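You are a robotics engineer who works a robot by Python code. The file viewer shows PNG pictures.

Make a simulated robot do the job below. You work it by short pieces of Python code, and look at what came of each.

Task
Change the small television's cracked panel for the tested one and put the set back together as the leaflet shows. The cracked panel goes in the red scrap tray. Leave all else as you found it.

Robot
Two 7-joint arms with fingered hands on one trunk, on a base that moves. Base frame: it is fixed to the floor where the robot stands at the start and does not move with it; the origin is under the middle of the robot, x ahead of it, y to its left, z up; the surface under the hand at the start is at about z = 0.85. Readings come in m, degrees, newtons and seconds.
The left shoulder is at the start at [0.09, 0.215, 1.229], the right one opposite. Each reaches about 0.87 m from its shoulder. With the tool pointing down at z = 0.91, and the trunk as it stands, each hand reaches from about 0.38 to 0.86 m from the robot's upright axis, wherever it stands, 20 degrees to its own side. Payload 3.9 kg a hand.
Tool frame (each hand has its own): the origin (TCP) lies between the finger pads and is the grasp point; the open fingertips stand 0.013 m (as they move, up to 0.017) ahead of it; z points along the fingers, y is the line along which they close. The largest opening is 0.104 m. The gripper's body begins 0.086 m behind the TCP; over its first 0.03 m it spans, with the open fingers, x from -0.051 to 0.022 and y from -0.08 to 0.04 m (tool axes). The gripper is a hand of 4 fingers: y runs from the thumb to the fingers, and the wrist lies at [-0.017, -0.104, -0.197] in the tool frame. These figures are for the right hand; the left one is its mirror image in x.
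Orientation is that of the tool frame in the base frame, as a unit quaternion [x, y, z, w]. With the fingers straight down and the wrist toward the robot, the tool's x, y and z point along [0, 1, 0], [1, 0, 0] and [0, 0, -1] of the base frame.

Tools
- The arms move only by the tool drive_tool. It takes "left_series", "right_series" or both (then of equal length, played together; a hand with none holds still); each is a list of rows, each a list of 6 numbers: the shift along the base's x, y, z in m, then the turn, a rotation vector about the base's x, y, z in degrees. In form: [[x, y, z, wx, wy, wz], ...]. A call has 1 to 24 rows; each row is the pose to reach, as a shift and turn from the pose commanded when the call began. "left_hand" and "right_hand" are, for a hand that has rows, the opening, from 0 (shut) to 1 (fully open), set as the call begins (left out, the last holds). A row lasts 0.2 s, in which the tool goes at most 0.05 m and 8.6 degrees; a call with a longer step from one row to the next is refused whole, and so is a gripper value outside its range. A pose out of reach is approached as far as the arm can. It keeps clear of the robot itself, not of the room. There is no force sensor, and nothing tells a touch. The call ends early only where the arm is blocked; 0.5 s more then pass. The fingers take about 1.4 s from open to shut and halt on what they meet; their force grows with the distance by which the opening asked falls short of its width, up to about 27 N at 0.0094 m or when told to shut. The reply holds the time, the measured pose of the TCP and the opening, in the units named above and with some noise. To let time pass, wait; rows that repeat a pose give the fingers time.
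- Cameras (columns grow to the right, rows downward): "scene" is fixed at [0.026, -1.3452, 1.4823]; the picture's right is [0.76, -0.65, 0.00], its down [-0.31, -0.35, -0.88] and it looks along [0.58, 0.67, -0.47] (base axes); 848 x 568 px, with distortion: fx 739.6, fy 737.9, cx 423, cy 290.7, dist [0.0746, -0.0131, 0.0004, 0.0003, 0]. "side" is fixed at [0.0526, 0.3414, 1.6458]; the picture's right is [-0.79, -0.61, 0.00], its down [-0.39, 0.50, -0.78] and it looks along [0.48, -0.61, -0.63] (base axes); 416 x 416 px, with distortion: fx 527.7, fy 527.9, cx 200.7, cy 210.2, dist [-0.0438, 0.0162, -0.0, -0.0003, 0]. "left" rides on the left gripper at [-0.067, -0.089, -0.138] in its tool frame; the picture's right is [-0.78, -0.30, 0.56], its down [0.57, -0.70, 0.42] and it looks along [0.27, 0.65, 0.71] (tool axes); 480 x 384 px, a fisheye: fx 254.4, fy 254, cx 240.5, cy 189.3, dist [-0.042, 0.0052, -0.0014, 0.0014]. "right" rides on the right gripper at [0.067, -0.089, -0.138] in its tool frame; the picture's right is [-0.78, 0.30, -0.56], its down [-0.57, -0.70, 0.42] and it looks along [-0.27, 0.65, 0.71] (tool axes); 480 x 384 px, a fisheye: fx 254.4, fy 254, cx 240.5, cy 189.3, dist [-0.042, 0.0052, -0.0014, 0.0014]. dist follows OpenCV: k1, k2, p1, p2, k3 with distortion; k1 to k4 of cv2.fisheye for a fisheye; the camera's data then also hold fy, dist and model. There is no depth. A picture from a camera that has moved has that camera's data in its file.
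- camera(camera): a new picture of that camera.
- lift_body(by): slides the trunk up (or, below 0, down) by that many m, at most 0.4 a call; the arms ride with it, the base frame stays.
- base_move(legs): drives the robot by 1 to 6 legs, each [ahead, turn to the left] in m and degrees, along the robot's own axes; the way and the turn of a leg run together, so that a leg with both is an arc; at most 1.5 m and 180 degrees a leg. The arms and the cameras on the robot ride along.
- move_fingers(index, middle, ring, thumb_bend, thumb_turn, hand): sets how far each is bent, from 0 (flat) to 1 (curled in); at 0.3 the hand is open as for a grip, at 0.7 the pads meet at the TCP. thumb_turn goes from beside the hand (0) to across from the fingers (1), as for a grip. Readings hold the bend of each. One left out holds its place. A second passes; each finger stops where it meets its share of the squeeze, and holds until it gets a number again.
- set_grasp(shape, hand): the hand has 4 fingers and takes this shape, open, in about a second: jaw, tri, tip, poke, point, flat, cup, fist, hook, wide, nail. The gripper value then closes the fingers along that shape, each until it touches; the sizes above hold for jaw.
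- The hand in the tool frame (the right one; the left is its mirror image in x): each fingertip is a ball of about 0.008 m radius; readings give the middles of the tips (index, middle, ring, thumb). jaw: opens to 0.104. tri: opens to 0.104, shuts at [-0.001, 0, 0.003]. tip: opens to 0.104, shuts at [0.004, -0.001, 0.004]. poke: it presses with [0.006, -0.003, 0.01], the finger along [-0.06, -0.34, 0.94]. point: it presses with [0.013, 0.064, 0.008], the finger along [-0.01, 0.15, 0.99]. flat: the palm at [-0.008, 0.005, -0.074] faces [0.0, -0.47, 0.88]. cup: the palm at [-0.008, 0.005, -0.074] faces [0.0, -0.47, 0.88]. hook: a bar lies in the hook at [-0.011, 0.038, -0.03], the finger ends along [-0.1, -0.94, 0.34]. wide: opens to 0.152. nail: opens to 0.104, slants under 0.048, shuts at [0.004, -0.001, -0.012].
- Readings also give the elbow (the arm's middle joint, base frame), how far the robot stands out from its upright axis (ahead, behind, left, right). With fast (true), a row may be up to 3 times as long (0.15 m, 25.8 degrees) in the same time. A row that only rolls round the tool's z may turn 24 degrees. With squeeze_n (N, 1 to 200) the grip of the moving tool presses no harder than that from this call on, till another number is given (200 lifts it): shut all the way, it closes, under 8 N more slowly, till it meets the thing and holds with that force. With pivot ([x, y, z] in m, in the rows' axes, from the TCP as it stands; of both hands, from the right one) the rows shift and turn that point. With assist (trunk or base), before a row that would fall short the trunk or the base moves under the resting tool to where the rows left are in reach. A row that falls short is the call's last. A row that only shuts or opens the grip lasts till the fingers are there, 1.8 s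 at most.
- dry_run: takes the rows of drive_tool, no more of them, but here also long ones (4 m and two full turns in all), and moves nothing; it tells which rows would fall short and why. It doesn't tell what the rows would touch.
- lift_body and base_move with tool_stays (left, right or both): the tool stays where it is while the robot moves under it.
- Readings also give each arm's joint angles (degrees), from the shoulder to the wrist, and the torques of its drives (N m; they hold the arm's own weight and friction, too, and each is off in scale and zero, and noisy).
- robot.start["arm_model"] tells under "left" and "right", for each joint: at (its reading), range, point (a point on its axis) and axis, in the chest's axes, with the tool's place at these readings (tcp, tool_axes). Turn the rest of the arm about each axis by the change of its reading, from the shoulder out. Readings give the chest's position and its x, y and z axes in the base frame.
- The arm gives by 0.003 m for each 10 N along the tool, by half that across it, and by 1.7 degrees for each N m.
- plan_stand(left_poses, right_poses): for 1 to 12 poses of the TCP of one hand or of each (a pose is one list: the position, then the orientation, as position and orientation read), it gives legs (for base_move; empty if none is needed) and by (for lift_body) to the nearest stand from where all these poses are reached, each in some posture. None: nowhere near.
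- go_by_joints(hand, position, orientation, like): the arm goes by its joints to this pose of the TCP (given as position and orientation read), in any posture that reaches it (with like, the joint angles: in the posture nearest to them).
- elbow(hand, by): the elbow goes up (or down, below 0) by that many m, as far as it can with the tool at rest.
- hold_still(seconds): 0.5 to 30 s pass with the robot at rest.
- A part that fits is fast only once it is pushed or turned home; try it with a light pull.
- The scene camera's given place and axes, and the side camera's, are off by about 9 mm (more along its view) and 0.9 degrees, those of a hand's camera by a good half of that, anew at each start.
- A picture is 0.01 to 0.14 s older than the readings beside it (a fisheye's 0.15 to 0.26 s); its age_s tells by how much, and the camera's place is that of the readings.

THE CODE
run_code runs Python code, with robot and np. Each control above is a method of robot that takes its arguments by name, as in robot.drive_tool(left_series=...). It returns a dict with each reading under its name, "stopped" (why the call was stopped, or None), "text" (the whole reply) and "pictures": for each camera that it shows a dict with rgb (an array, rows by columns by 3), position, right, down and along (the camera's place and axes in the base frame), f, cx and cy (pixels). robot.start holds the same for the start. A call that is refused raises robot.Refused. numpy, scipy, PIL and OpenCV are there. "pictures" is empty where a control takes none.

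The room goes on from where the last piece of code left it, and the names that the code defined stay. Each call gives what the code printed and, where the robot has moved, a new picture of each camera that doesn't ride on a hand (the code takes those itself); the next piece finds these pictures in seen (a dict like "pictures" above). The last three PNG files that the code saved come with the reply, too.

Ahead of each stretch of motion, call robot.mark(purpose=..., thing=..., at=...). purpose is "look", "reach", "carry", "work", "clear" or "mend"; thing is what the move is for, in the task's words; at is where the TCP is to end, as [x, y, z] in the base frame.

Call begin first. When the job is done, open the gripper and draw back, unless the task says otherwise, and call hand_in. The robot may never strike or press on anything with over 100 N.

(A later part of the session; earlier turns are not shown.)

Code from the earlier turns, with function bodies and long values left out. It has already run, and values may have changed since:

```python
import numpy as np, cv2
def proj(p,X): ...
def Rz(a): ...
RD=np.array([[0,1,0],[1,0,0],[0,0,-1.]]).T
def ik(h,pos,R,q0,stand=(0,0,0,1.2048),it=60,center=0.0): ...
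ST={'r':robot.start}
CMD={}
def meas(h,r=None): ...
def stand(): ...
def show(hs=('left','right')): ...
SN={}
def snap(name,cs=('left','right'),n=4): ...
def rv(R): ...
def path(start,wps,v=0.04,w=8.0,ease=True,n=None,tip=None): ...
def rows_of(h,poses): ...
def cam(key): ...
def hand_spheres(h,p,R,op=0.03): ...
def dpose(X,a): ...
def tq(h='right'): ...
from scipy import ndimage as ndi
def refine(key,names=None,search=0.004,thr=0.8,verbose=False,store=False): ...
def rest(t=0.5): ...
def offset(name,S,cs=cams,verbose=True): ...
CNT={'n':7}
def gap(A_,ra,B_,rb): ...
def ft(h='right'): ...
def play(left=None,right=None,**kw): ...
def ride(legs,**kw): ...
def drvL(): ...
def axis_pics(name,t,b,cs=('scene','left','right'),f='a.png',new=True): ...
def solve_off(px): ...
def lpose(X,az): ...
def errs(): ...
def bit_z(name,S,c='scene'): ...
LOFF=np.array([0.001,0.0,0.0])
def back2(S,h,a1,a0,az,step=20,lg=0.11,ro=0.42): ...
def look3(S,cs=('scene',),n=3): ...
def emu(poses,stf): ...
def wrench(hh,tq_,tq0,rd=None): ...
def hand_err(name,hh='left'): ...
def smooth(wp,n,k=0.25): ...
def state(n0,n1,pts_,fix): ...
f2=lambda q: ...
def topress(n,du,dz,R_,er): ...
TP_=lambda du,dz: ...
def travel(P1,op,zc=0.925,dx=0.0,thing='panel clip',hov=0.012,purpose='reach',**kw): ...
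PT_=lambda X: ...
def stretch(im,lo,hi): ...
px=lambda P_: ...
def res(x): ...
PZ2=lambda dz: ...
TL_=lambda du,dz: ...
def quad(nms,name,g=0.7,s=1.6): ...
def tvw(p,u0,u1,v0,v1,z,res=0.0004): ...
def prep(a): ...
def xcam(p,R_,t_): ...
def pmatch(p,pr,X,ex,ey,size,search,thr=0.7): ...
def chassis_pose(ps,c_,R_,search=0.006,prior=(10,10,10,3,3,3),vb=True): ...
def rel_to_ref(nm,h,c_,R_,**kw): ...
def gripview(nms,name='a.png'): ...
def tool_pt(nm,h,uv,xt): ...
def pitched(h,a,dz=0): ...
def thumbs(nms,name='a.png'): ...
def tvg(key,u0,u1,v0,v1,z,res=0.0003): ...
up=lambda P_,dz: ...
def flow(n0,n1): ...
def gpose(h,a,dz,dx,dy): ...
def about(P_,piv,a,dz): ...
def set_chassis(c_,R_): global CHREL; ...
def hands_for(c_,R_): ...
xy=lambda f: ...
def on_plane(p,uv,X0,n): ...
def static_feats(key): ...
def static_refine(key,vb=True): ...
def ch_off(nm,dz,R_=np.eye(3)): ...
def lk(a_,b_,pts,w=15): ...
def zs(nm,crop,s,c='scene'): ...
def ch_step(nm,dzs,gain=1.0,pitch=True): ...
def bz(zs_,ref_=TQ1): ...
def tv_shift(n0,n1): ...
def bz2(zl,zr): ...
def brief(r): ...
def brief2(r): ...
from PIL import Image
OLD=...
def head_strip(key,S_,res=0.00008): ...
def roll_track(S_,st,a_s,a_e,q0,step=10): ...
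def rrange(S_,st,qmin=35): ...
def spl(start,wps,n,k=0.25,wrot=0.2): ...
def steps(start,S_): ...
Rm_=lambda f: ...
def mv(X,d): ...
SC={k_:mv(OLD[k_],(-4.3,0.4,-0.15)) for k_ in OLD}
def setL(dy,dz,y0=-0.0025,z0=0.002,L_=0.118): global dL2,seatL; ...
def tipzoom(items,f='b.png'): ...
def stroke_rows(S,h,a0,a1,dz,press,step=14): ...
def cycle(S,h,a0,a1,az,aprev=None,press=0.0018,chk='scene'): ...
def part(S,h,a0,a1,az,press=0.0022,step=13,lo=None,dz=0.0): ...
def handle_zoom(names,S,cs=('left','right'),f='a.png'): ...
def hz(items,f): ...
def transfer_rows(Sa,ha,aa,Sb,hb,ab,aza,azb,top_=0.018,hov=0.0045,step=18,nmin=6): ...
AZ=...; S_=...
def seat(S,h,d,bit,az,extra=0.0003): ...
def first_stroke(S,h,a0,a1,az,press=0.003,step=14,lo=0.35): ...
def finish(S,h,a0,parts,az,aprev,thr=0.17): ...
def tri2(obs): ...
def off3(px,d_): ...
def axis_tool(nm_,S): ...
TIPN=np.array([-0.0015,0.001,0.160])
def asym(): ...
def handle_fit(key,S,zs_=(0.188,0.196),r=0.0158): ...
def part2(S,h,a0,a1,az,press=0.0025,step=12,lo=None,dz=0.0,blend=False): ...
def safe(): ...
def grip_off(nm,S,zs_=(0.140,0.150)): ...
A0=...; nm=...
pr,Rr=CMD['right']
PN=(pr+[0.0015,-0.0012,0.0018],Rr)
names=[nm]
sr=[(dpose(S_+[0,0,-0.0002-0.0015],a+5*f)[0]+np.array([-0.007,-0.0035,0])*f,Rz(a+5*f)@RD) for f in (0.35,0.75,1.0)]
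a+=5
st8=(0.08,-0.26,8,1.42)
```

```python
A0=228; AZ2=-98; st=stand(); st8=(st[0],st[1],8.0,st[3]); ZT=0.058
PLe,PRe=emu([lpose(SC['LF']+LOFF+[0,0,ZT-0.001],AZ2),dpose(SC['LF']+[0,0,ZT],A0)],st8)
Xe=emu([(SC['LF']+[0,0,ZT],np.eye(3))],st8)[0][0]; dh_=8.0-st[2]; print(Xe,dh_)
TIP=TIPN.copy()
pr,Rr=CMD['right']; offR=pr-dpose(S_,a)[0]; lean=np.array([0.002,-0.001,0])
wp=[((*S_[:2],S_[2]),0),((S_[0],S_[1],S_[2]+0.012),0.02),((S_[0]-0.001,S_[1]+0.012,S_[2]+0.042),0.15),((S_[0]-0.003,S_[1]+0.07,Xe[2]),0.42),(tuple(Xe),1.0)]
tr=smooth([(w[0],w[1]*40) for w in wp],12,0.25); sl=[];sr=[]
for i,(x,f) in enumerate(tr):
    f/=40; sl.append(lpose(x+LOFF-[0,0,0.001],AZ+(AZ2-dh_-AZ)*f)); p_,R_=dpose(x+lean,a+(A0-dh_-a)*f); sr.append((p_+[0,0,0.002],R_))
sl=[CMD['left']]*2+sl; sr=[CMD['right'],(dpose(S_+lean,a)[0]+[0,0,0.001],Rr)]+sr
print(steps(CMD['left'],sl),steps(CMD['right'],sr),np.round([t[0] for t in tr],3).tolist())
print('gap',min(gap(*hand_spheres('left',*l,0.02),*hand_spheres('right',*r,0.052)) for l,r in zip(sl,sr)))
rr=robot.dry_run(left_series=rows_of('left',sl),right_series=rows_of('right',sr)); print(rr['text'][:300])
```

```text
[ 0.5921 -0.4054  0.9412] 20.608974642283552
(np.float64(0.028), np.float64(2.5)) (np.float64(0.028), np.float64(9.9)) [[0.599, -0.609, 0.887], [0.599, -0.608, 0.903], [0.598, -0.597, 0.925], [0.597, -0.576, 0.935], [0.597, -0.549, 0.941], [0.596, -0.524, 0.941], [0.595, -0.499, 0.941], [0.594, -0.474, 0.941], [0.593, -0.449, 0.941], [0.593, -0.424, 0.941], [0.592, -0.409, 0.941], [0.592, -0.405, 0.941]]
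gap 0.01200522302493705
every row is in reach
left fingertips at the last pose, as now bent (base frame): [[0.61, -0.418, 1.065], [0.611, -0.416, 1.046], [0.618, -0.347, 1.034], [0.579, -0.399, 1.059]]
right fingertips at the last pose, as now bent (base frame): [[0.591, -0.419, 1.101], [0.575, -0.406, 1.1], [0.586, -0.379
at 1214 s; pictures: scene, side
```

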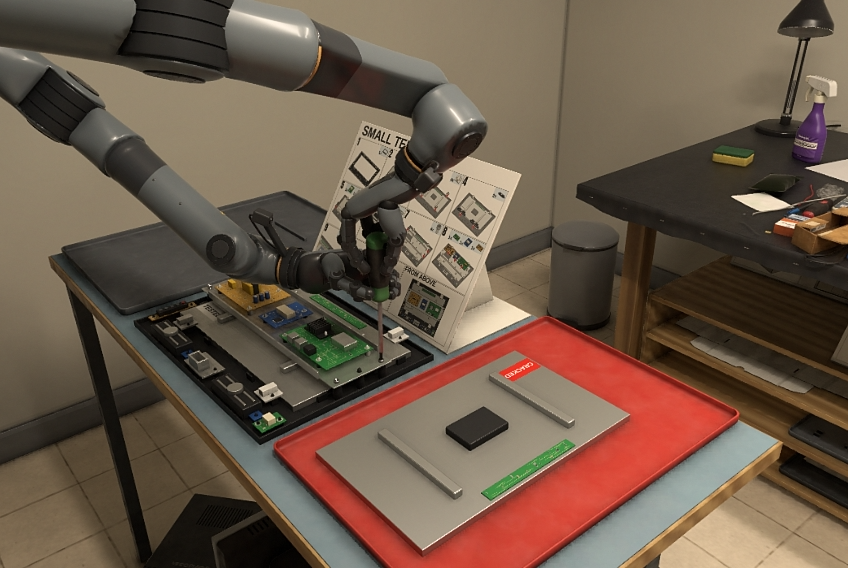

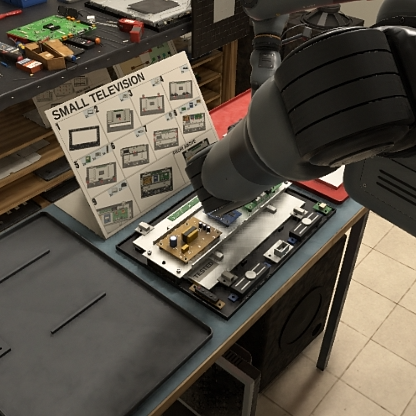

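```python
play(left=sl,right=sr,rh=0.5); ft('left')
if 0.014<ST['r']['left_width']<0.027:
    ride([[0,dh_]]); rest(); errs()
    S_=SC['LF']; AZ=AZ2
    snap('m19',('scene','side','left','right'),4)
    for c_ in ('left','right'): refine(('m19',c_),search=0.008,verbose=True)
    axis_pics('m19',*drvL(),cs=('scene','side','left','right'),new=False); print(drvL(),hand_err('m19','left'),hand_err('m19','right'))
    Image.fromarray(np.hstack([head_strip(('m19',c_),S_) for c_ in ('scene','side','left','right')]+[head_strip(('m19','scene'),SC['RF']),head_strip(('s0','scene'),OLD['RF'])])).save('b.png')
    tv_shift('m1','m19')
```

```text
left [ 0.5956 -0.407   1.0581] w 0.02 q [55.0, 43.2, -102.8, 83.3, 59.4, 39.6, 93.3]  err mm [-0.7 -2.2 -0.2] deg [ 0.33 -0.02  0.2 ]
right [ 0.5964 -0.4071  1.1021] w 0.052 q [87.3, 17.3, -92.1, 64.2, 110.1, -106.0, -157.5]  err mm [ 0.7  0.1 -1.1] deg [-0.26  0.02 -0.07]
t 1218.6 stand [  0.0788  -0.2597 -12.6146   1.4228]
[[-8.2, 17.5, 3.8], [11.2, 18.0, 3.2], [29.6, -4.0, -63.8], [0.2, -16.0, 2.4]] [0.63, 0.63, 1.0, 0.61, 1.0] 0.02
left [ 0.6149 -0.2194  1.0556] w 0.02 q [55.0, 43.2, -102.7, 83.4, 59.4, 39.5, 93.2]  err mm [ 0.6 -0.9 -1.4] deg [0.18 0.   0.09]
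right [ 0.6148 -0.2183  1.1022] w 0.052 q [87.3, 17.4, -92.0, 64.3, 110.1, -106.0, -157.5]  err mm [ 0.4  0.9 -0.5] deg [ 0.02  0.05 -0.04]
t 1220.3 stand [ 0.0781 -0.2618  7.7703  1.4214]
left err [ 0.6  0.1 -0.7] rot [0.2 0.  0.1] w 0.0200  right err [ 1.7  0.7 -0.1] rot [ 0.   0.1 -0. ] w 0.0520  
('m19', 'left') 4 [-0.2 -0.1  0.3] [ 0.03 -0.02 -0.26] med 0.07
('m19', 'right') 15 [0.2 1.4 0.5] [-0.01 -0.05 -0.03] med 0.18
[array([ 0.89, -0.46, -0.  ]), array([-0.71, -0.71, -0.  ]), array([-0.91, -0.42, -0.  ]), array([-0.24,  0.97,  0.  ])]
(array([ 0.6115, -0.2197,  0.9388]), array([ 0.6116, -0.2204,  1.1438])) [-0.0002 -0.0002 -0.0004] [0.002  0.0021 0.0003]
m1 -> m19 TV shift [-0.02 -0.    0.01] res 0.12
at 1221 s; pictures: scene, side, a.png, b.png
```

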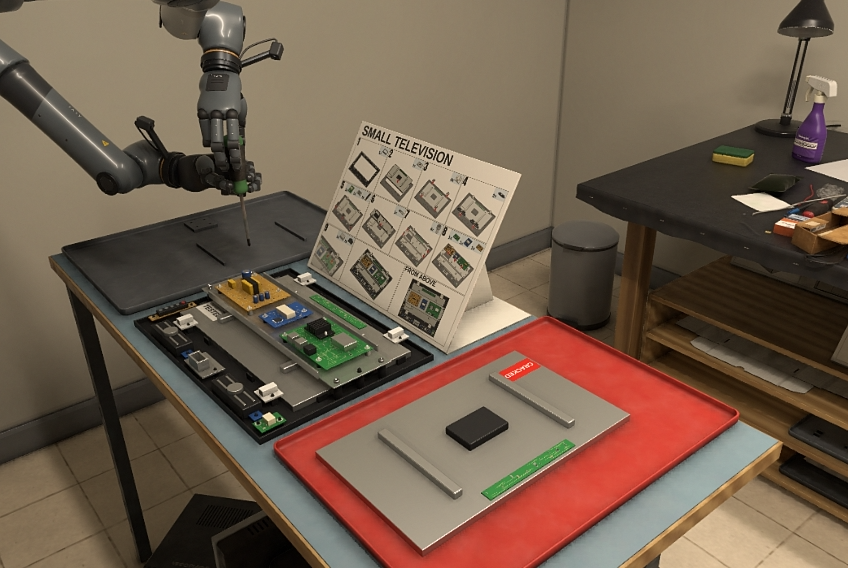

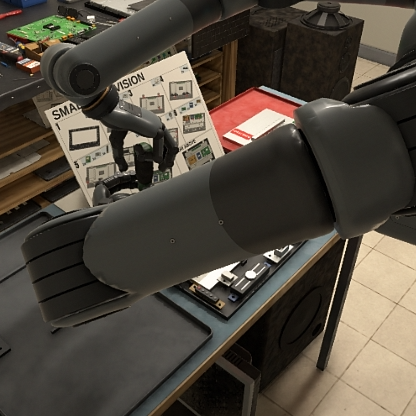

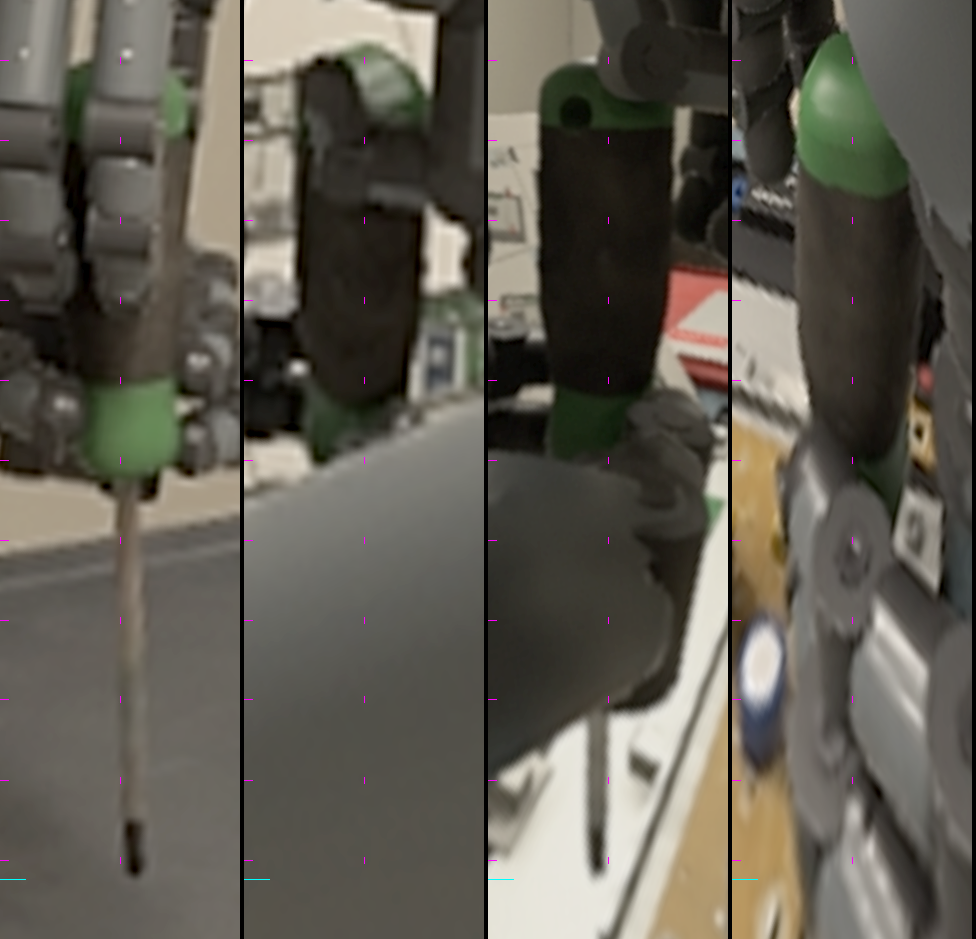

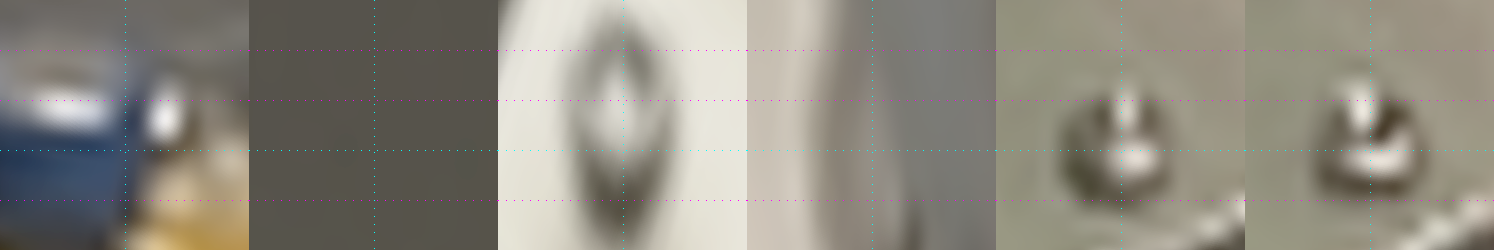

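```python
t_,b_=drvL(); dt=solve_off([135,None,597,None]); db=solve_off([129,364,606,860])
t5=t_+dt+[0,0,0.0018]; b5=b_+db+[0,0,0.0018]; dd=(t5-b5)/np.linalg.norm(t5-b5); print(t5,dd)
CMD['right']=(CMD['right'][0]+[0.0017,0.0015,0],CMD['right'][1])
TIP=np.array([-0.0005,0.001,0.160]); Xg=t5-dd*0.16; PN=dpose(np.r_[Xg[:2],t5[2]],A0); print(PN[0]-CMD['right'][0])
robot.mark(purpose='reach',thing='chassis screw (far left)',at=[float(v) for v in dpose(S_+[0,0,0.0032],A0)[0]])
play(right=[PN,PN],rh=0.16,quiet=True); play(right=[PN],rh=0.16,quiet=True) if ST['r']['right_width']>0.028 else None
ft('right'); print('asym',asym()); hh_=0.0032
if abs(asym())<4 and ST['r']['right_width']>0.02:
    sr=[CMD['right']]*2+spl(CMD['right'],[dpose(S_+[0,0,hh_+0.0075],A0)],6,k=0.4); sl=[CMD['left']]*2+spl(CMD['left'],[lpose(S_+LOFF+[0,0,hh_+0.0065],AZ)],6,k=0.4)
    play(left=sl,right=sr,lh=0.45); rest(); ft('right')
    CNT['n']+=1; nm='h%d'%CNT['n']; snap(nm,('scene','left','right'),4)
    for c_ in ('left','right'): refine((nm,c_),search=0.008,verbose=True)
    d=offset(nm,S_,('scene','left')); print('bit',bit_z(nm,S_)*1e3-13); errs()
    tipzoom([((nm,c_),S_) for c_ in ('scene','left','right')]+[(('h44',c_),OLD['LF']) for c_ in ('scene','left')]+[(('h43',c_),OLD['LF']) for c_ in ('scene','left')])
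    axis_pics(nm,S_,S_+[0,0,0.205],cs=('scene','left','right'),new=False)
```

```text
off [ 3.6 -1.2] res [ 0. -0.]
off [0.9 0.5] res [-1.7 -1.  -0.5 -1.7]
[ 0.6151 -0.2209  0.9406] [ 0.0133 -0.0051 -0.9999]
[-0.0021 -0.002  -0.0021]
[[7.4, 18.8, 4.4], [-11.0, 18.0, 2.6], [-30.1, -7.4, -59.7], [-1.3, -21.4, 1.5]] [0.62, 0.63, 0.99, 0.6, 1.0] 0.023
asym -0.8000000000000007
left [ 0.6135 -0.2153  1.0098] w 0.0473 q [51.9, 36.2, -105.4, 71.3, 57.2, 45.2, 96.0]  err mm [-1.4 -1.3 -1.2] deg [ 0.43  0.06 -0.11]
right [ 0.6102 -0.2149  1.056 ] w 0.0238 q [82.7, 13.2, -93.2, 59.2, 106.3, -103.3, -159.2]  err mm [-2.   0.3  2.1] deg [-0.04 -0.11 -0.09]
t 1226.1 stand [ 0.08   -0.2597  7.793   1.4214]
[[7.4, 18.8, 4.4], [-11.0, 18.0, 2.6], [-29.6, -4.6, -65.2], [0.2, -21.7, 2.2]] [0.62, 0.63, 1.0, 0.6, 1.0] 0.0238
('h123', 'left') 4 [-0.3  0.   0.7] [ 0.01 -0.12 -0.15] med 0.1
('h123', 'right') 12 [0.4 0.  2. ] [ 0.12 -0.23  0.04] med 0.17
h123 scene -1.4 (-1.3, 0.30, az  -27) | left -0.4 (-0.0, 0.51, az -155) -> [-0.3  1. ]
bit 14.348680837452477
left err [-1.2 -1.1 -1.2] rot [ 0.4  0.1 -0.1] w 0.0473  right err [-2.   0.2  2.1] rot [-0.  -0.1 -0.1] w 0.0238  
[array([ 0.89, -0.46,  0.  ]), array([-0.91, -0.42, -0.  ]), array([-0.22,  0.97,  0.  ])]
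at 1227 s; pictures: scene, side, b.png, a.png
```

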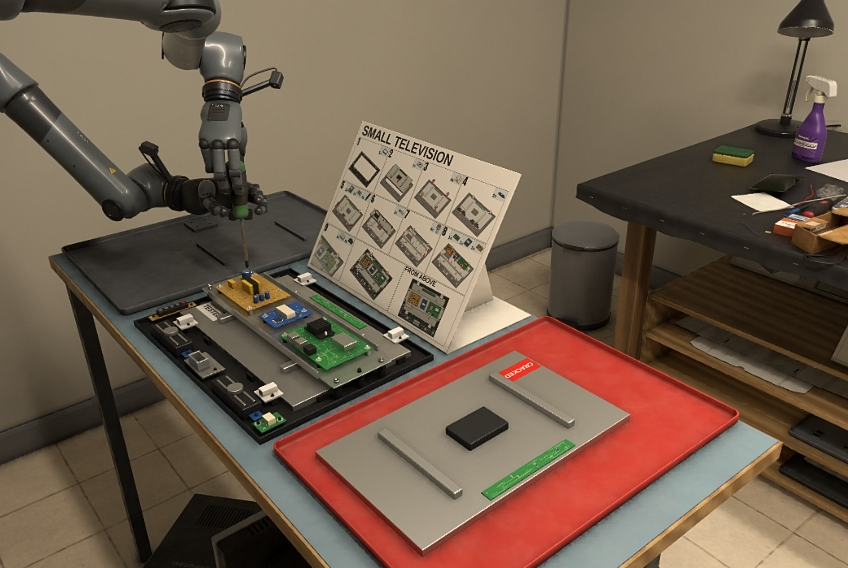

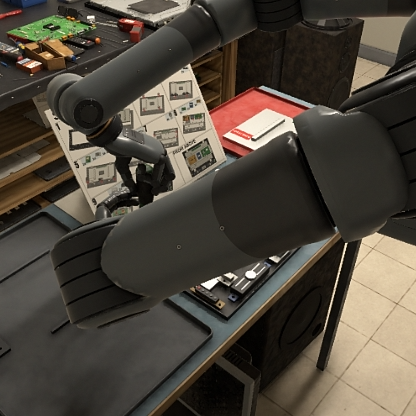

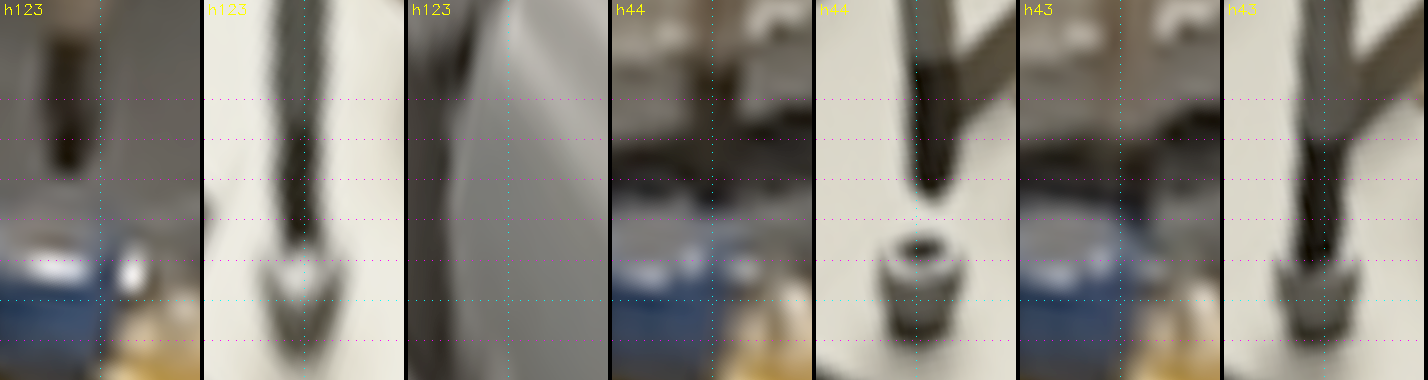

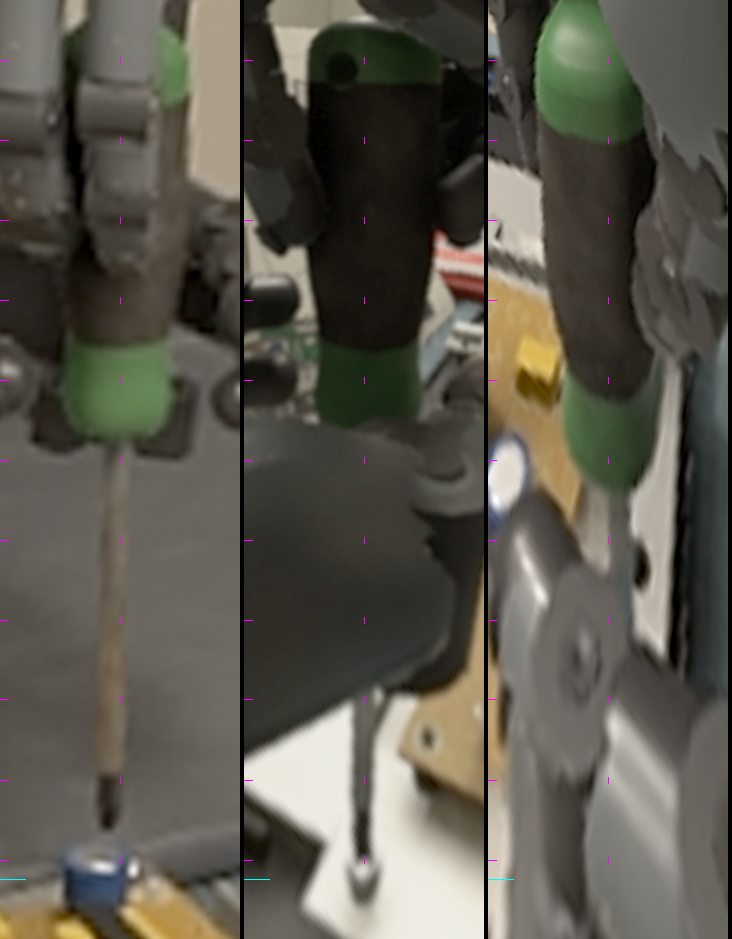

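```python
pr,Rr=CMD['right']; PR=(pr+[0.0015,-0.0035,-0.0045],Rr)
play(left=path(CMD['left'],[lpose(S_+LOFF+[0,0,hh_+0.003],AZ)],n=3,ease=False),right=path(CMD['right'],[PR],n=3,ease=False),quiet=True); rest()
def lookL(S,cs=('scene','left'),n=4):
    CNT['n']+=1; nm='h%d'%CNT['n']; snap(nm,cs,n)
    for c_ in cs:
        if c_ in CMD: refine((nm,c_),search=0.008)
    pm,Rm=meas('right'); pc,Rc=CMD['right']
    print(nm,'rerr',np.round((pm-pc)*1e3,1),'lag %.2f t7 %.2f asym %.1f w %.4f %.4f'%(rv(Rm@Rc.T)[2],tq()[6],asym(),ST['r']['left_width'],ST['r']['right_width'])); return nm
nm1=lookL(S_)
tipzoom([((n_,c_),S_) for c_ in ('scene','left') for n_ in (nm,nm1)]+[(('h77','left'),SC['RN']),(('h78','left'),SC['RN']),(('h79','left'),SC['RN'])])
```

```text
h124 rerr [-0.8 -0.9 -1.4] lag -0.20 t7 0.10 asym -0.8 w 0.0473 0.0238
at 1228 s; pictures: scene, side, b.png
```

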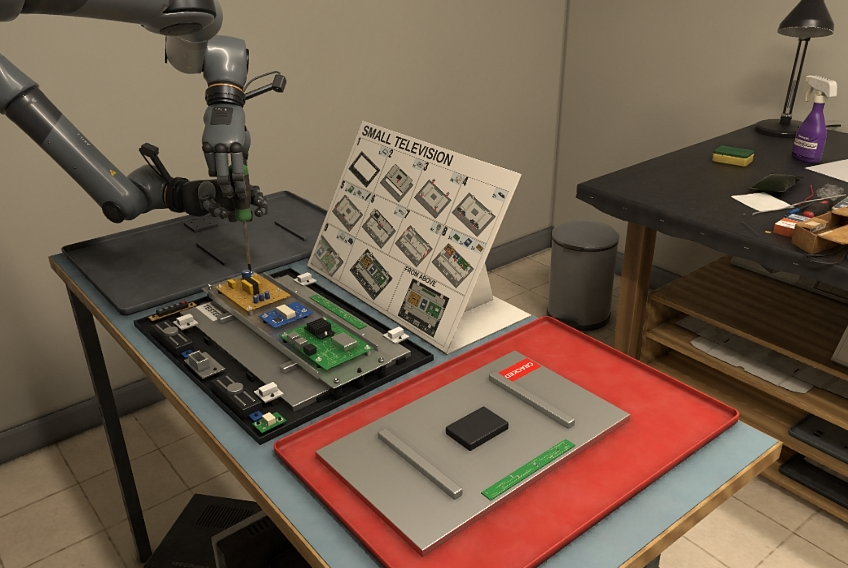

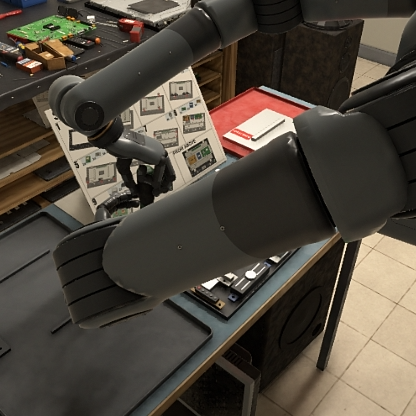

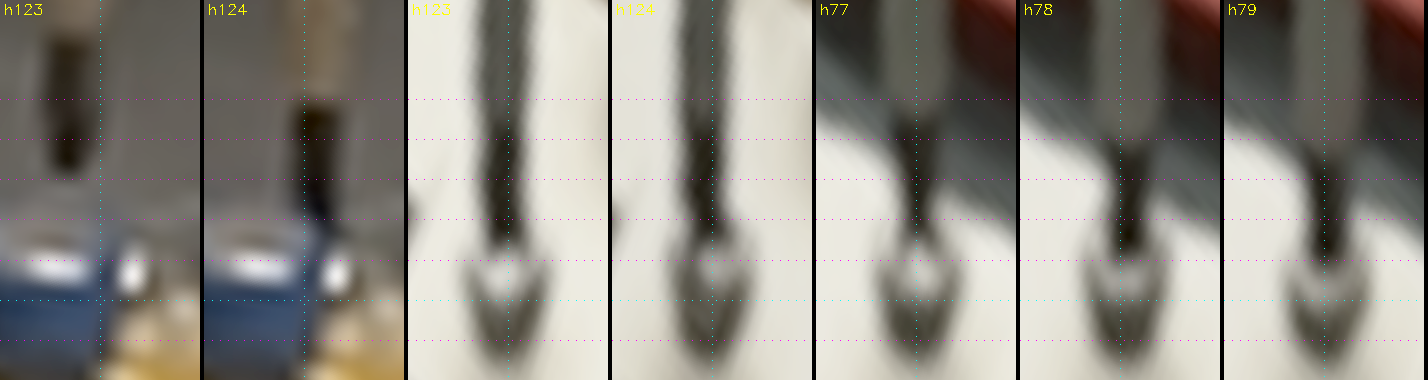

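```python
robot.mark(purpose='work',thing='chassis screw (far left)',at=[float(v) for v in dpose(S_+[0,0,0.0032],A0)[0]])
tq0=tq('right'); pr,Rr=CMD['right']; d=np.array([-0.0007,0.0004,0])
play(left=path(CMD['left'],[lpose(S_+LOFF+[0,0,hh_-0.001],AZ)],n=3,ease=False),right=[(pr+d+[0,0,z],Rr) for z in (-0.0012,-0.0034,-0.005)],lh=0.4,quiet=True); rest()
nm2=lookL(S_); print(wrench('right',tq('right'),tq0)); show()
tipzoom([((n_,c_),S_) for c_ in ('scene','left') for n_ in (nm1,nm2)]+[(('h78','left'),SC['RN']),(('h79','left'),SC['RN'])])
```

```text
h125 rerr [-1.6 -2.2  2.8] lag -0.31 t7 0.05 asym -0.8 w 0.0413 0.0239
[-0.1  0.3 -5.5]
left [ 0.6142 -0.214   1.0041] w 0.0413 q [51.4, 34.9, -105.8, 69.0, 56.9, 46.3, 96.6]  err mm [-0.7 -0.   0.6] deg [ 0.43  0.06 -0.11]
right [ 0.6114 -0.2205  1.0472] w 0.0239 q [81.7, 12.9, -93.5, 58.2, 105.5, -102.9, -160.0]  err mm [-1.6 -2.2  2.8] deg [-0.04 -0.11 -0.31]
t 1229.7 stand [ 0.0776 -0.2581  7.793   1.421 ]
at 1230 s; pictures: scene, side, b.png
```

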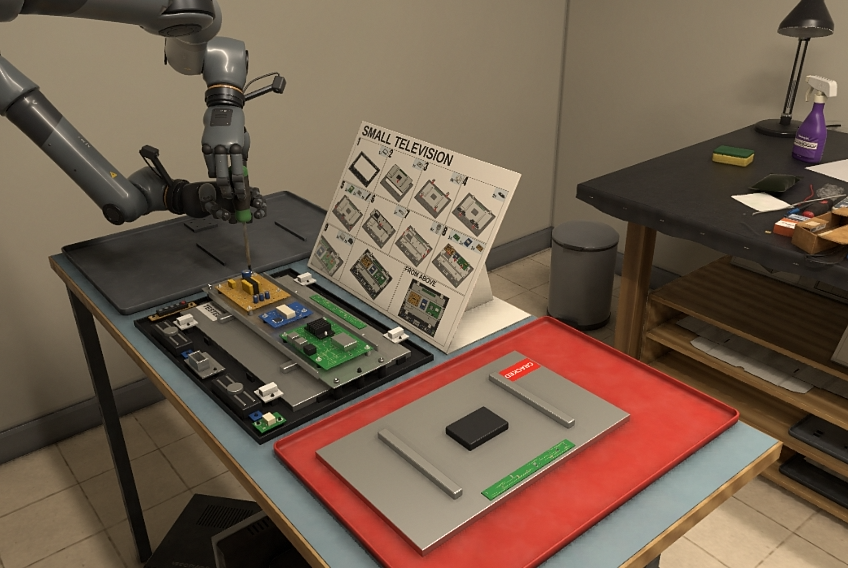

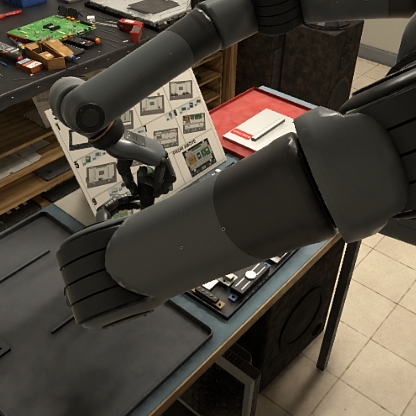

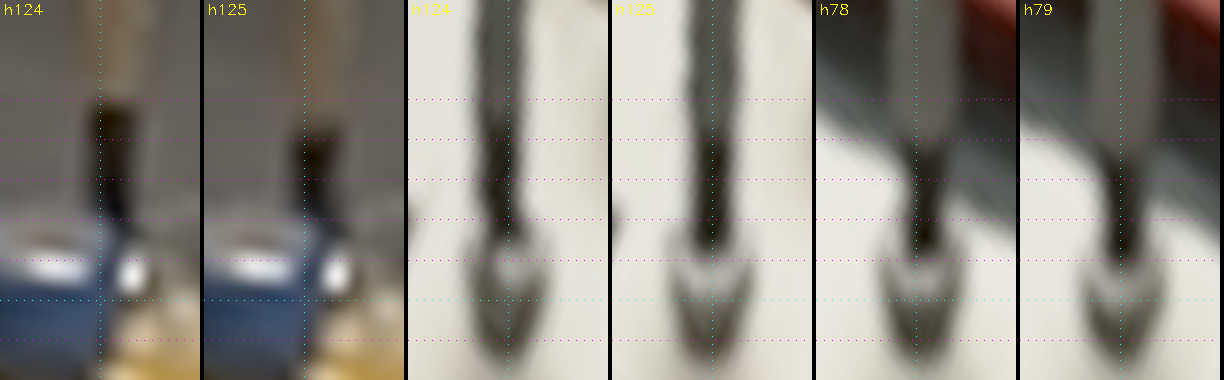

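```python
CMD['right']=(CMD['right'][0]-[0.001,0.0008,0],CMD['right'][1]); A1=-70; TIP=np.array([-0.001,0.001,0.160])
r_=first_stroke(S_,hh_,A0,A1,AZ,press=0.0026)
if r_ is not None:
    show(); nm3=lookL(S_); print('bit',bit_z(nm3,S_)*1e3-13)
    tipzoom([((n_,c_),S_) for c_ in ('scene','left') for n_ in (nm2,nm3)]); axis_pics(nm3,S_,S_+[0,0,0.205],cs=('scene','left'),new=False)
```

```text
24 [2. 3. 0.] every row is in reach

left [ 0.6139 -0.2126  1.0032] w 0.0385 q [51.3, 34.8, -105.9, 68.7, 56.8, 46.5, 96.6]  err mm [-1.   1.4  0.3] deg [ 0.43  0.06 -0.11]
right [ 0.6115 -0.2144  1.0462] w 0.0235 q [58.6, 18.5, -76.0, 85.4, 44.4, -115.2, 152.8]  err mm [-0.2 -0.1  3. ] deg [ 0.19 -0.43  0.15]
t 1235.5 stand [ 0.0776 -0.2581  7.7995  1.4213]
h126 rerr [-0.2 -0.1  3. ] lag 0.15 t7 0.00 asym -3.0 w 0.0385 0.0235
bit 3.196811990812453
[array([ 0.89, -0.46,  0.  ]), array([-0.91, -0.42, -0.  ])]
at 1236 s; pictures: scene, side, b.png, a.png
```

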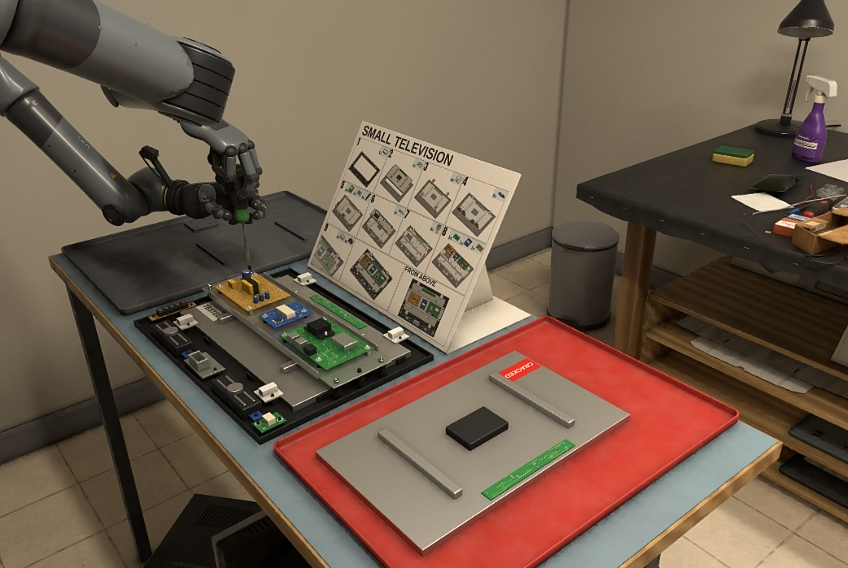

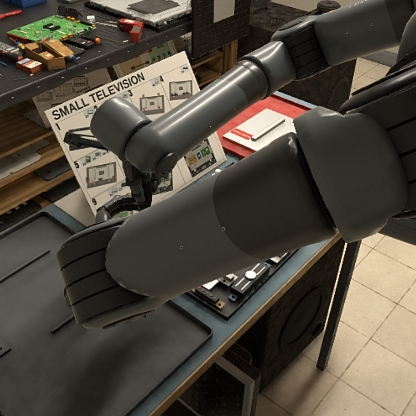

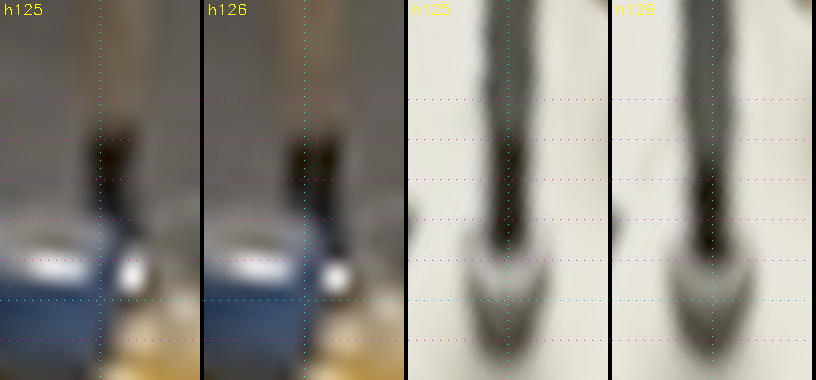

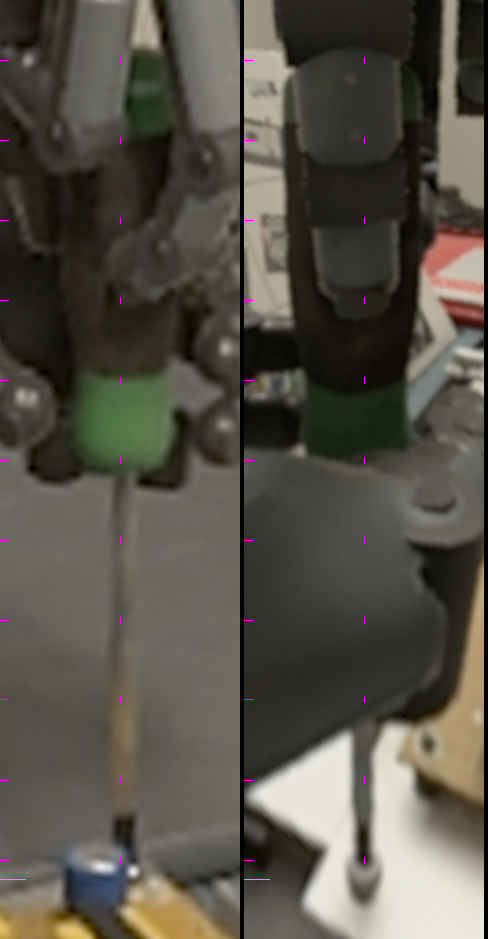

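```python
def collar_off(nm,S):
    """lateral place of the handle at the grip's height"""
    p=cam((nm,'left')); v=S-p['position']; ex=np.cross([0,0,-1.],v); ex/=np.linalg.norm(ex)
    zz=np.arange(0.134,0.143,0.001); xs=np.arange(-0.03,0.03,0.0002)
    Xg=S+zz[:,None,None]*np.array([0,0,1.])+xs[None,:,None]*ex; m=proj(p,Xg.reshape(-1,3)).reshape(len(zz),len(xs),2).astype(np.float32)
    I=np.log(cv2.remap(p['rgb'].astype(np.float32),m[...,0],m[...,1],cv2.INTER_CUBIC).mean(2).clip(0)+8).mean(0); g=np.gradient(ndi.gaussian_filter1d(I,3))
    best=max(((min(-g[i],0.05)+min(g[i+w],0.05)+0.1*(g[i+w]-g[i]),xs[i]+w*0.0001,w*0.2) for w in range(130,156,2) for i in range(20,len(xs)-w-20) if abs(xs[i]+w*0.0001)<0.008))
    p=cam((nm,'scene')); v=S-p['position']; exs=np.cross([0,0,-1.],v); exs/=np.linalg.norm(exs)
    zz=np.arange(0.101,0.109,0.001); Xg=S+zz[:,None,None]*np.array([0,0,1.])+xs[None,:,None]*exs; m=proj(p,Xg.reshape(-1,3)).reshape(len(zz),len(xs),2).astype(np.float32)
    I=cv2.remap(p['rgb'].astype(np.float32),m[...,0],m[...,1],cv2.INTER_CUBIC); gg=((I[...,1]-I[...,0])/(I.sum(2)+30)).mean(0); on=np.where((gg>0.45*gg.max())&(np.abs(xs)<0.02))[0]; xc=(xs[on[0]]+xs[on[-1]])/2
    d=np.linalg.solve(np.array([ex[:2],exs[:2]]),[best[1]*0.16/0.138,(xc-0.0008)*0.16/0.105]); print('   left %.1f (w %.1f) scene %.1f (w %.1f) ->'%(best[1]*1e3,best[2],xc*1e3,(on[-1]-on[0])*0.2),np.round(d*1e3,1)); return np.r_[d,0]
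for n_,k_ in (('h115','RF'),('h120','RF'),('h86','RN'),('h91','RN'),('h126','LF')): collar_off(n_,SC[k_])
def close_on(S,h,a0,d,bias=0.0):
    global TIP
    TIP=np.array([-0.001+bias,0.001,0.160]); PN=dpose(S+[0,0,h]+d,a0)
    play(left=[lpose(S+LOFF+[0,0,h-0.001],AZ)],right=[PN],rh=0.16,quiet=True)
    if ST['r']['right_width']>0.028: play(right=[PN],rh=0.16,quiet=True)
    return asym()
def cycle2(S,h,a0,a1,aprev,press=0.0018,bias=0.0,parts=None):
    global TIP
    back2(S,h,aprev,a0,AZ); n1=lookL(S,n=2); b=bit_z(n1,S)*1e3-13; d=collar_off(n1,S); print('   bit %.2f'%b)
    if np.linalg.norm(d)>0.007: print('check'); return [n1],None
    s_=close_on(S,h,a0,d*0.85,bias); print('   asym %.1f w %.4f'%(s_,ST['r']['right_width']))
    TIP=np.array([-0.001-np.clip(s_,-5,5)*0.0007,0.001,0.160])
    if parts: return [n1],s_
    pr,Rr=CMD['right']; off=pr-dpose(S,a0)[0]; off[2]=0
    n=int(np.ceil(abs(a1-a0)/14))+1; sp=np.ones(n); sp[0]=sp[-1]=0.5; u=np.r_[0,np.cumsum(sp)/sp.sum()]; dz=-0.0007*abs(a1-a0)/360
    sr=[(dpose(S+[0,0,h-press+dz*f],a0+(a1-a0)*f)[0]+off*max(0,1-i/4),Rz(a0+(a1-a0)*f)@RD) for i,f in enumerate(u)]
    play(left=[lpose(S+LOFF+[0,0,h-0.001+dz*f],AZ) for f in u],right=sr,lh=0.35,quiet=True)
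    n2=lookL(S,n=3); b=bit_z(n2,S)*1e3-13; print('   bit %.2f'%b); return [n1,n2],b
```

```text
left -2.2 (w 28.8) scene 1.6 (w 15.2) -> [2.3 1. ]
   left -0.8 (w 28.4) scene 3.5 (w 18.2) -> [ 2.7 -3.3]
   left -0.0 (w 28.8) scene 0.3 (w 18.6) -> [-0.4  0.8]
   left -0.4 (w 27.2) scene 1.9 (w 18.2) -> [ 1.1 -1.3]
   left -2.6 (w 30.0) scene -0.0 (w 18.8) -> [1.1 4.8]
at 1236 s; pictures: none, as the robot has not moved
```

```python
names=[nm3]; ap=A1; A1=-63
for hh_ in (0.0028,0.0022):
    ns,b=cycle2(S_,hh_,A0,A1,ap); ap=A1; names+=ns[-1:]
    if b is None or abs(b-(hh_*1e3-0.3))>0.9 or tq()[6]>0.2 or abs(asym())>5: break
show(); tipzoom([((n_,'scene'),S_) for n_ in names]+[((n_,'left'),S_) for n_ in names if (n_,'left') in SN])
```

```text
h127 rerr [-1.  -0.5  1.3] lag 0.16 t7 0.14 asym -0.8 w 0.0192 0.0448
   left -2.4 (w 30.0) scene 0.3 (w 17.4) -> [1.2 4. ]
   bit 3.34
   asym -0.6 w 0.0264
h128 rerr [ 0.1 -0.5  1.9] lag -0.18 t7 0.02 asym -1.7 w 0.0385 0.0250
   bit 2.39
h129 rerr [-0.5  0.6 -0.4] lag 0.06 t7 0.14 asym -0.6 w 0.0221 0.0440
   left -1.2 (w 27.6) scene 1.2 (w 18.8) -> [1.1 0.9]
   bit 2.51
   asym 0.6 w 0.0278
h130 rerr [-1.  -1.7  3.4] lag 0.07 t7 0.07 asym -2.4 w 0.0349 0.0230
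   bit 1.72
left [ 0.6148 -0.214   1.002 ] w 0.0349 q [51.7, 34.5, -106.6, 68.4, 57.5, 46.9, 96.5]  err mm [-0.1 -0.   0.1] deg [ 0.43  0.06 -0.11]
right [ 0.6109 -0.2158  1.0464] w 0.023 q [90.7, 21.4, -109.7, 92.4, 77.6, -88.4, 163.2]  err mm [-1.  -1.7  3.4] deg [-0.03 -0.36  0.07]
t 1259.4 stand [ 0.0788 -0.2602  7.7987  1.4227]
at 1259 s; pictures: scene, side, b.png
```

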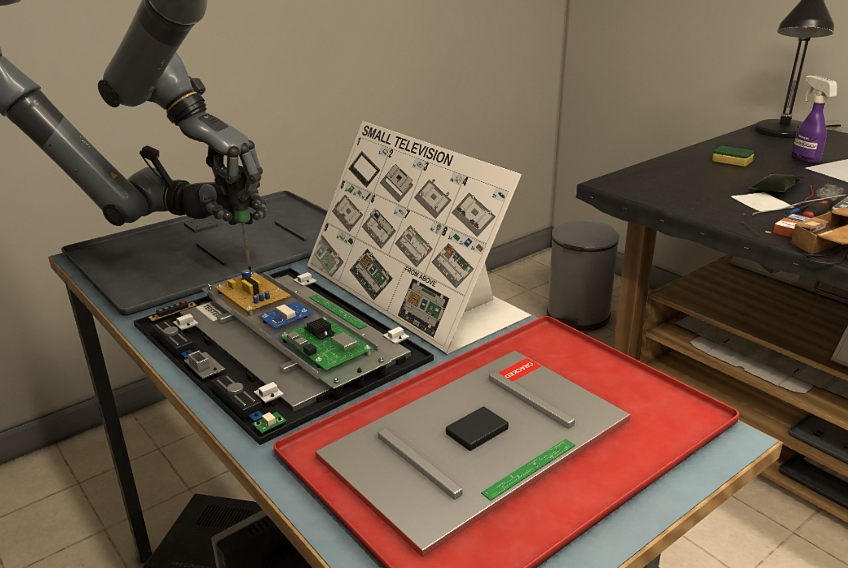

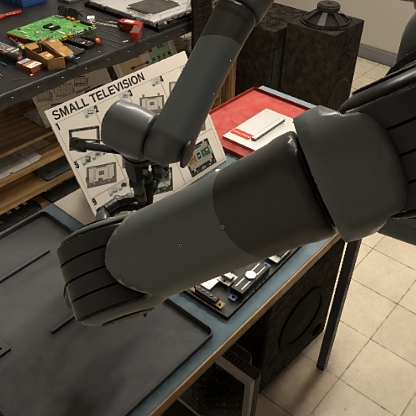

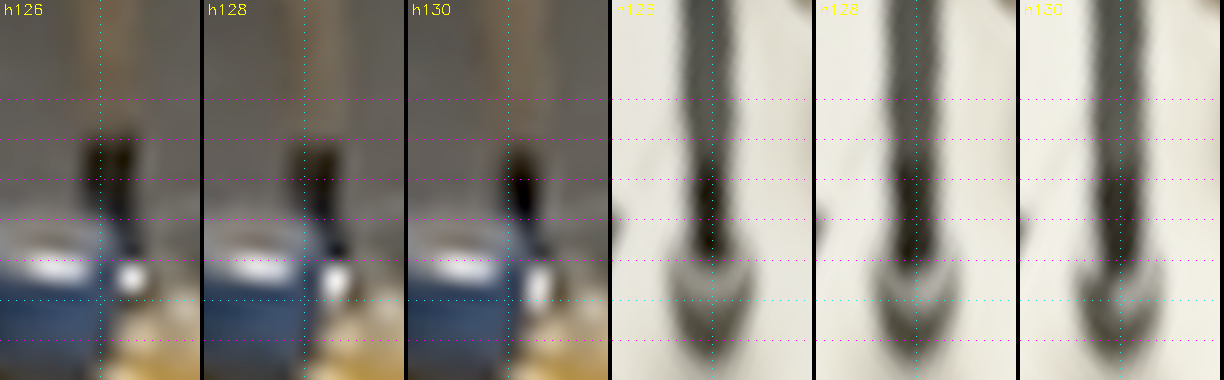

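```python
def part3(S,h,a0,a1,press=0.0022,step=13,lo=None):
    n=int(np.ceil(abs(a1-a0)/step))+1; sp=np.ones(n); sp[0]=sp[-1]=0.5; u=np.cumsum(sp)/sp.sum(); dz=-0.0007*abs(a1-a0)/360
    if lo is not None: u=np.r_[0,u]
    off=CMD['right'][0]-dpose(S,a0)[0]; off[2]=0
    sr=[(dpose(S+[0,0,h-press+dz*f],a0+(a1-a0)*f)[0]+off*max(0,1-i/4),Rz(a0+(a1-a0)*f)@RD) for i,f in enumerate(u)]
    play(left=[lpose(S+LOFF+[0,0,h-0.001+dz*f],AZ) for f in u],right=sr,lh=lo,quiet=True)
    n_=lookL(S,('scene','left','right'),2); print('    a',a1,'bit %.2f'%(bit_z(n_,S)*1e3-13),'thumb x %.1f'%(ST['r']['right_fingertips'][3][0]*1e3)); return n_
def free(s0): return tq()[6]<0.18 and asym()-s0<3.2 and asym()<4 and rv(meas('right')[1]@CMD['right'][1].T)[2]<0.4 and ST['r']['right_width']>0.019 and abs(ST['r']['right_fingertips'][3][0])<0.0028
ns,b=cycle2(S_,0.0016,A0,A1,A1); names=ns[-1:]
if b is not None and 0.3<b<1.8 and tq()[6]<0.18:
    hh_=0.001; ns,s0=cycle2(S_,hh_,A0,A1,A1,parts=True); a=A0
    if s0 is not None and s0<3:
        for i,da in enumerate((231,60)):
            names.append(part3(S_,hh_,a,a-da,lo=0.35 if i==0 else None,step=14)); a-=da; hh_-=0.0007*da/360
            if not free(s0): break
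print(a,hh_); tipzoom([((n_,'scene'),S_) for n_ in names]+[((n_,'left'),S_) for n_ in names if (n_,'left') in SN])
```

```text
h131 rerr [-0.7  0.6  0.2] lag 0.16 t7 0.12 asym -0.7 w 0.0200 0.0443
   left -2.4 (w 28.8) scene 2.0 (w 18.4) -> [2.6 1. ]
   bit 1.69
   asym -1.1 w 0.0258
h132 rerr [-1.2  0.5  0.9] lag -0.40 t7 0.13 asym -2.1 w 0.0363 0.0237
   bit 1.11
h133 rerr [ 0.4 -0.3  0.4] lag 0.16 t7 0.06 asym 0.2 w 0.0194 0.0443
   left -1.6 (w 28.8) scene 1.3 (w 19.4) -> [1.5 1.2]
   bit 1.37
   asym -3.5 w 0.0241
h134 rerr [-1.7  0.8  2.1] lag -0.08 t7 0.05 asym -4.4 w 0.0370 0.0228
    a -3 bit 1.01 thumb x -0.2
h135 rerr [-1.7  0.3  2.2] lag 0.07 t7 -0.01 asym -4.0 w 0.0370 0.0223
    a -63 bit 0.97 thumb x -0.2
-63 0.00043416666666666663
at 1283 s; pictures: scene, side, b.png
```

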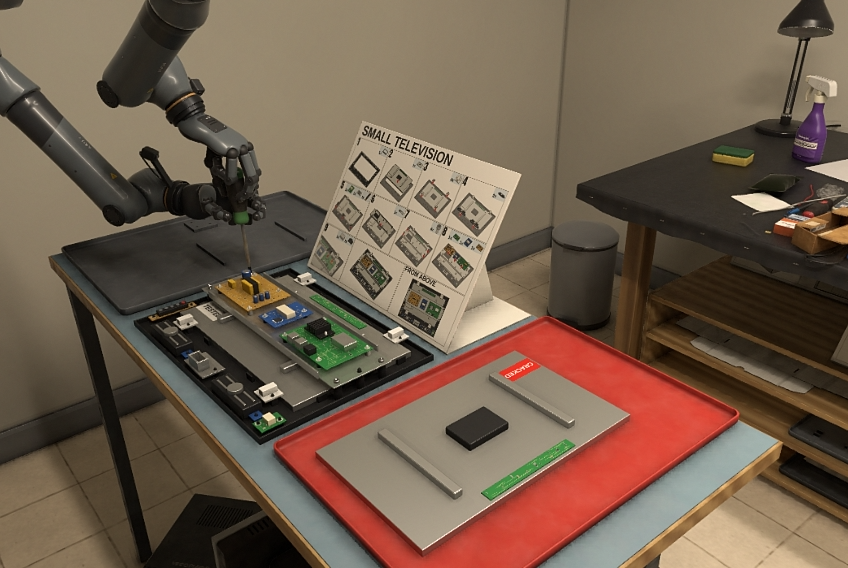

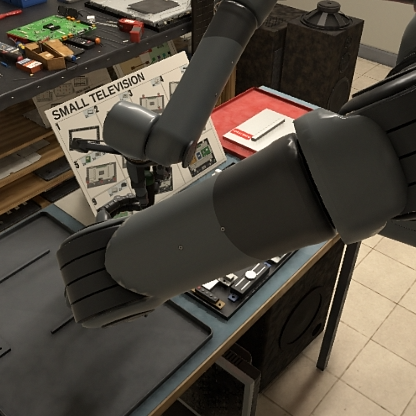

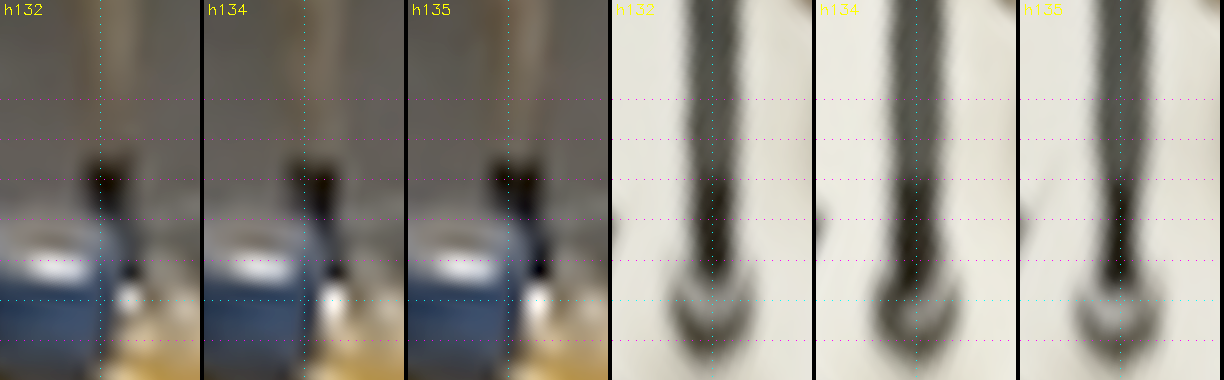

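```python
hh_=0.0004; ns,s0=cycle2(S_,hh_,A0,A1,A1,parts=True,bias=0.0); a=A0; names=[]
if s0 is not None and s0<2:
    for i,da in enumerate((70,60,55,55,50)):
        names.append(part3(S_,hh_,a,a-da,lo=0.35 if i==0 else None,step=12)); a-=da; hh_-=0.0007*da/360
        if not free(s0): break
print(a,hh_); ft('right'); tipzoom([((n_,'left'),S_) for n_ in ['h135']+names if (n_,'left') in SN]); handle_zoom(names,S_,('scene','left','right'))
```

```text
h136 rerr [-1.3 -0.3  0.5] lag 0.06 t7 0.13 asym -1.4 w 0.0173 0.0436
   left 2.0 (w 30.0) scene -0.4 (w 22.4) -> [-2.3 -0.5]
   bit 0.97
   asym 0.5 w 0.0231
h137 rerr [-1.6  0.5  2.2] lag 0.08 t7 0.00 asym 0.0 w 0.0352 0.0215
    a 158 bit 0.68 thumb x -0.2
h138 rerr [-2.   0.5  1.9] lag 0.02 t7 0.15 asym 1.3 w 0.0352 0.0214
    a 98 bit 0.78 thumb x -2.2
h139 rerr [-0.7 -0.5  2.2] lag 0.59 t7 0.26 asym 0.9 w 0.0352 0.0221
    a 43 bit 0.63 thumb x -2.4
43 4.0277777777777805e-05
[[7.7, 17.1, 3.9], [-11.3, 18.0, 2.9], [-29.5, -4.1, -64.0], [-2.4, -21.1, 2.3]] [0.63, 0.62, 1.0, 0.6, 1.0] 0.0221
at 1296 s; pictures: scene, side, b.png, a.png
```

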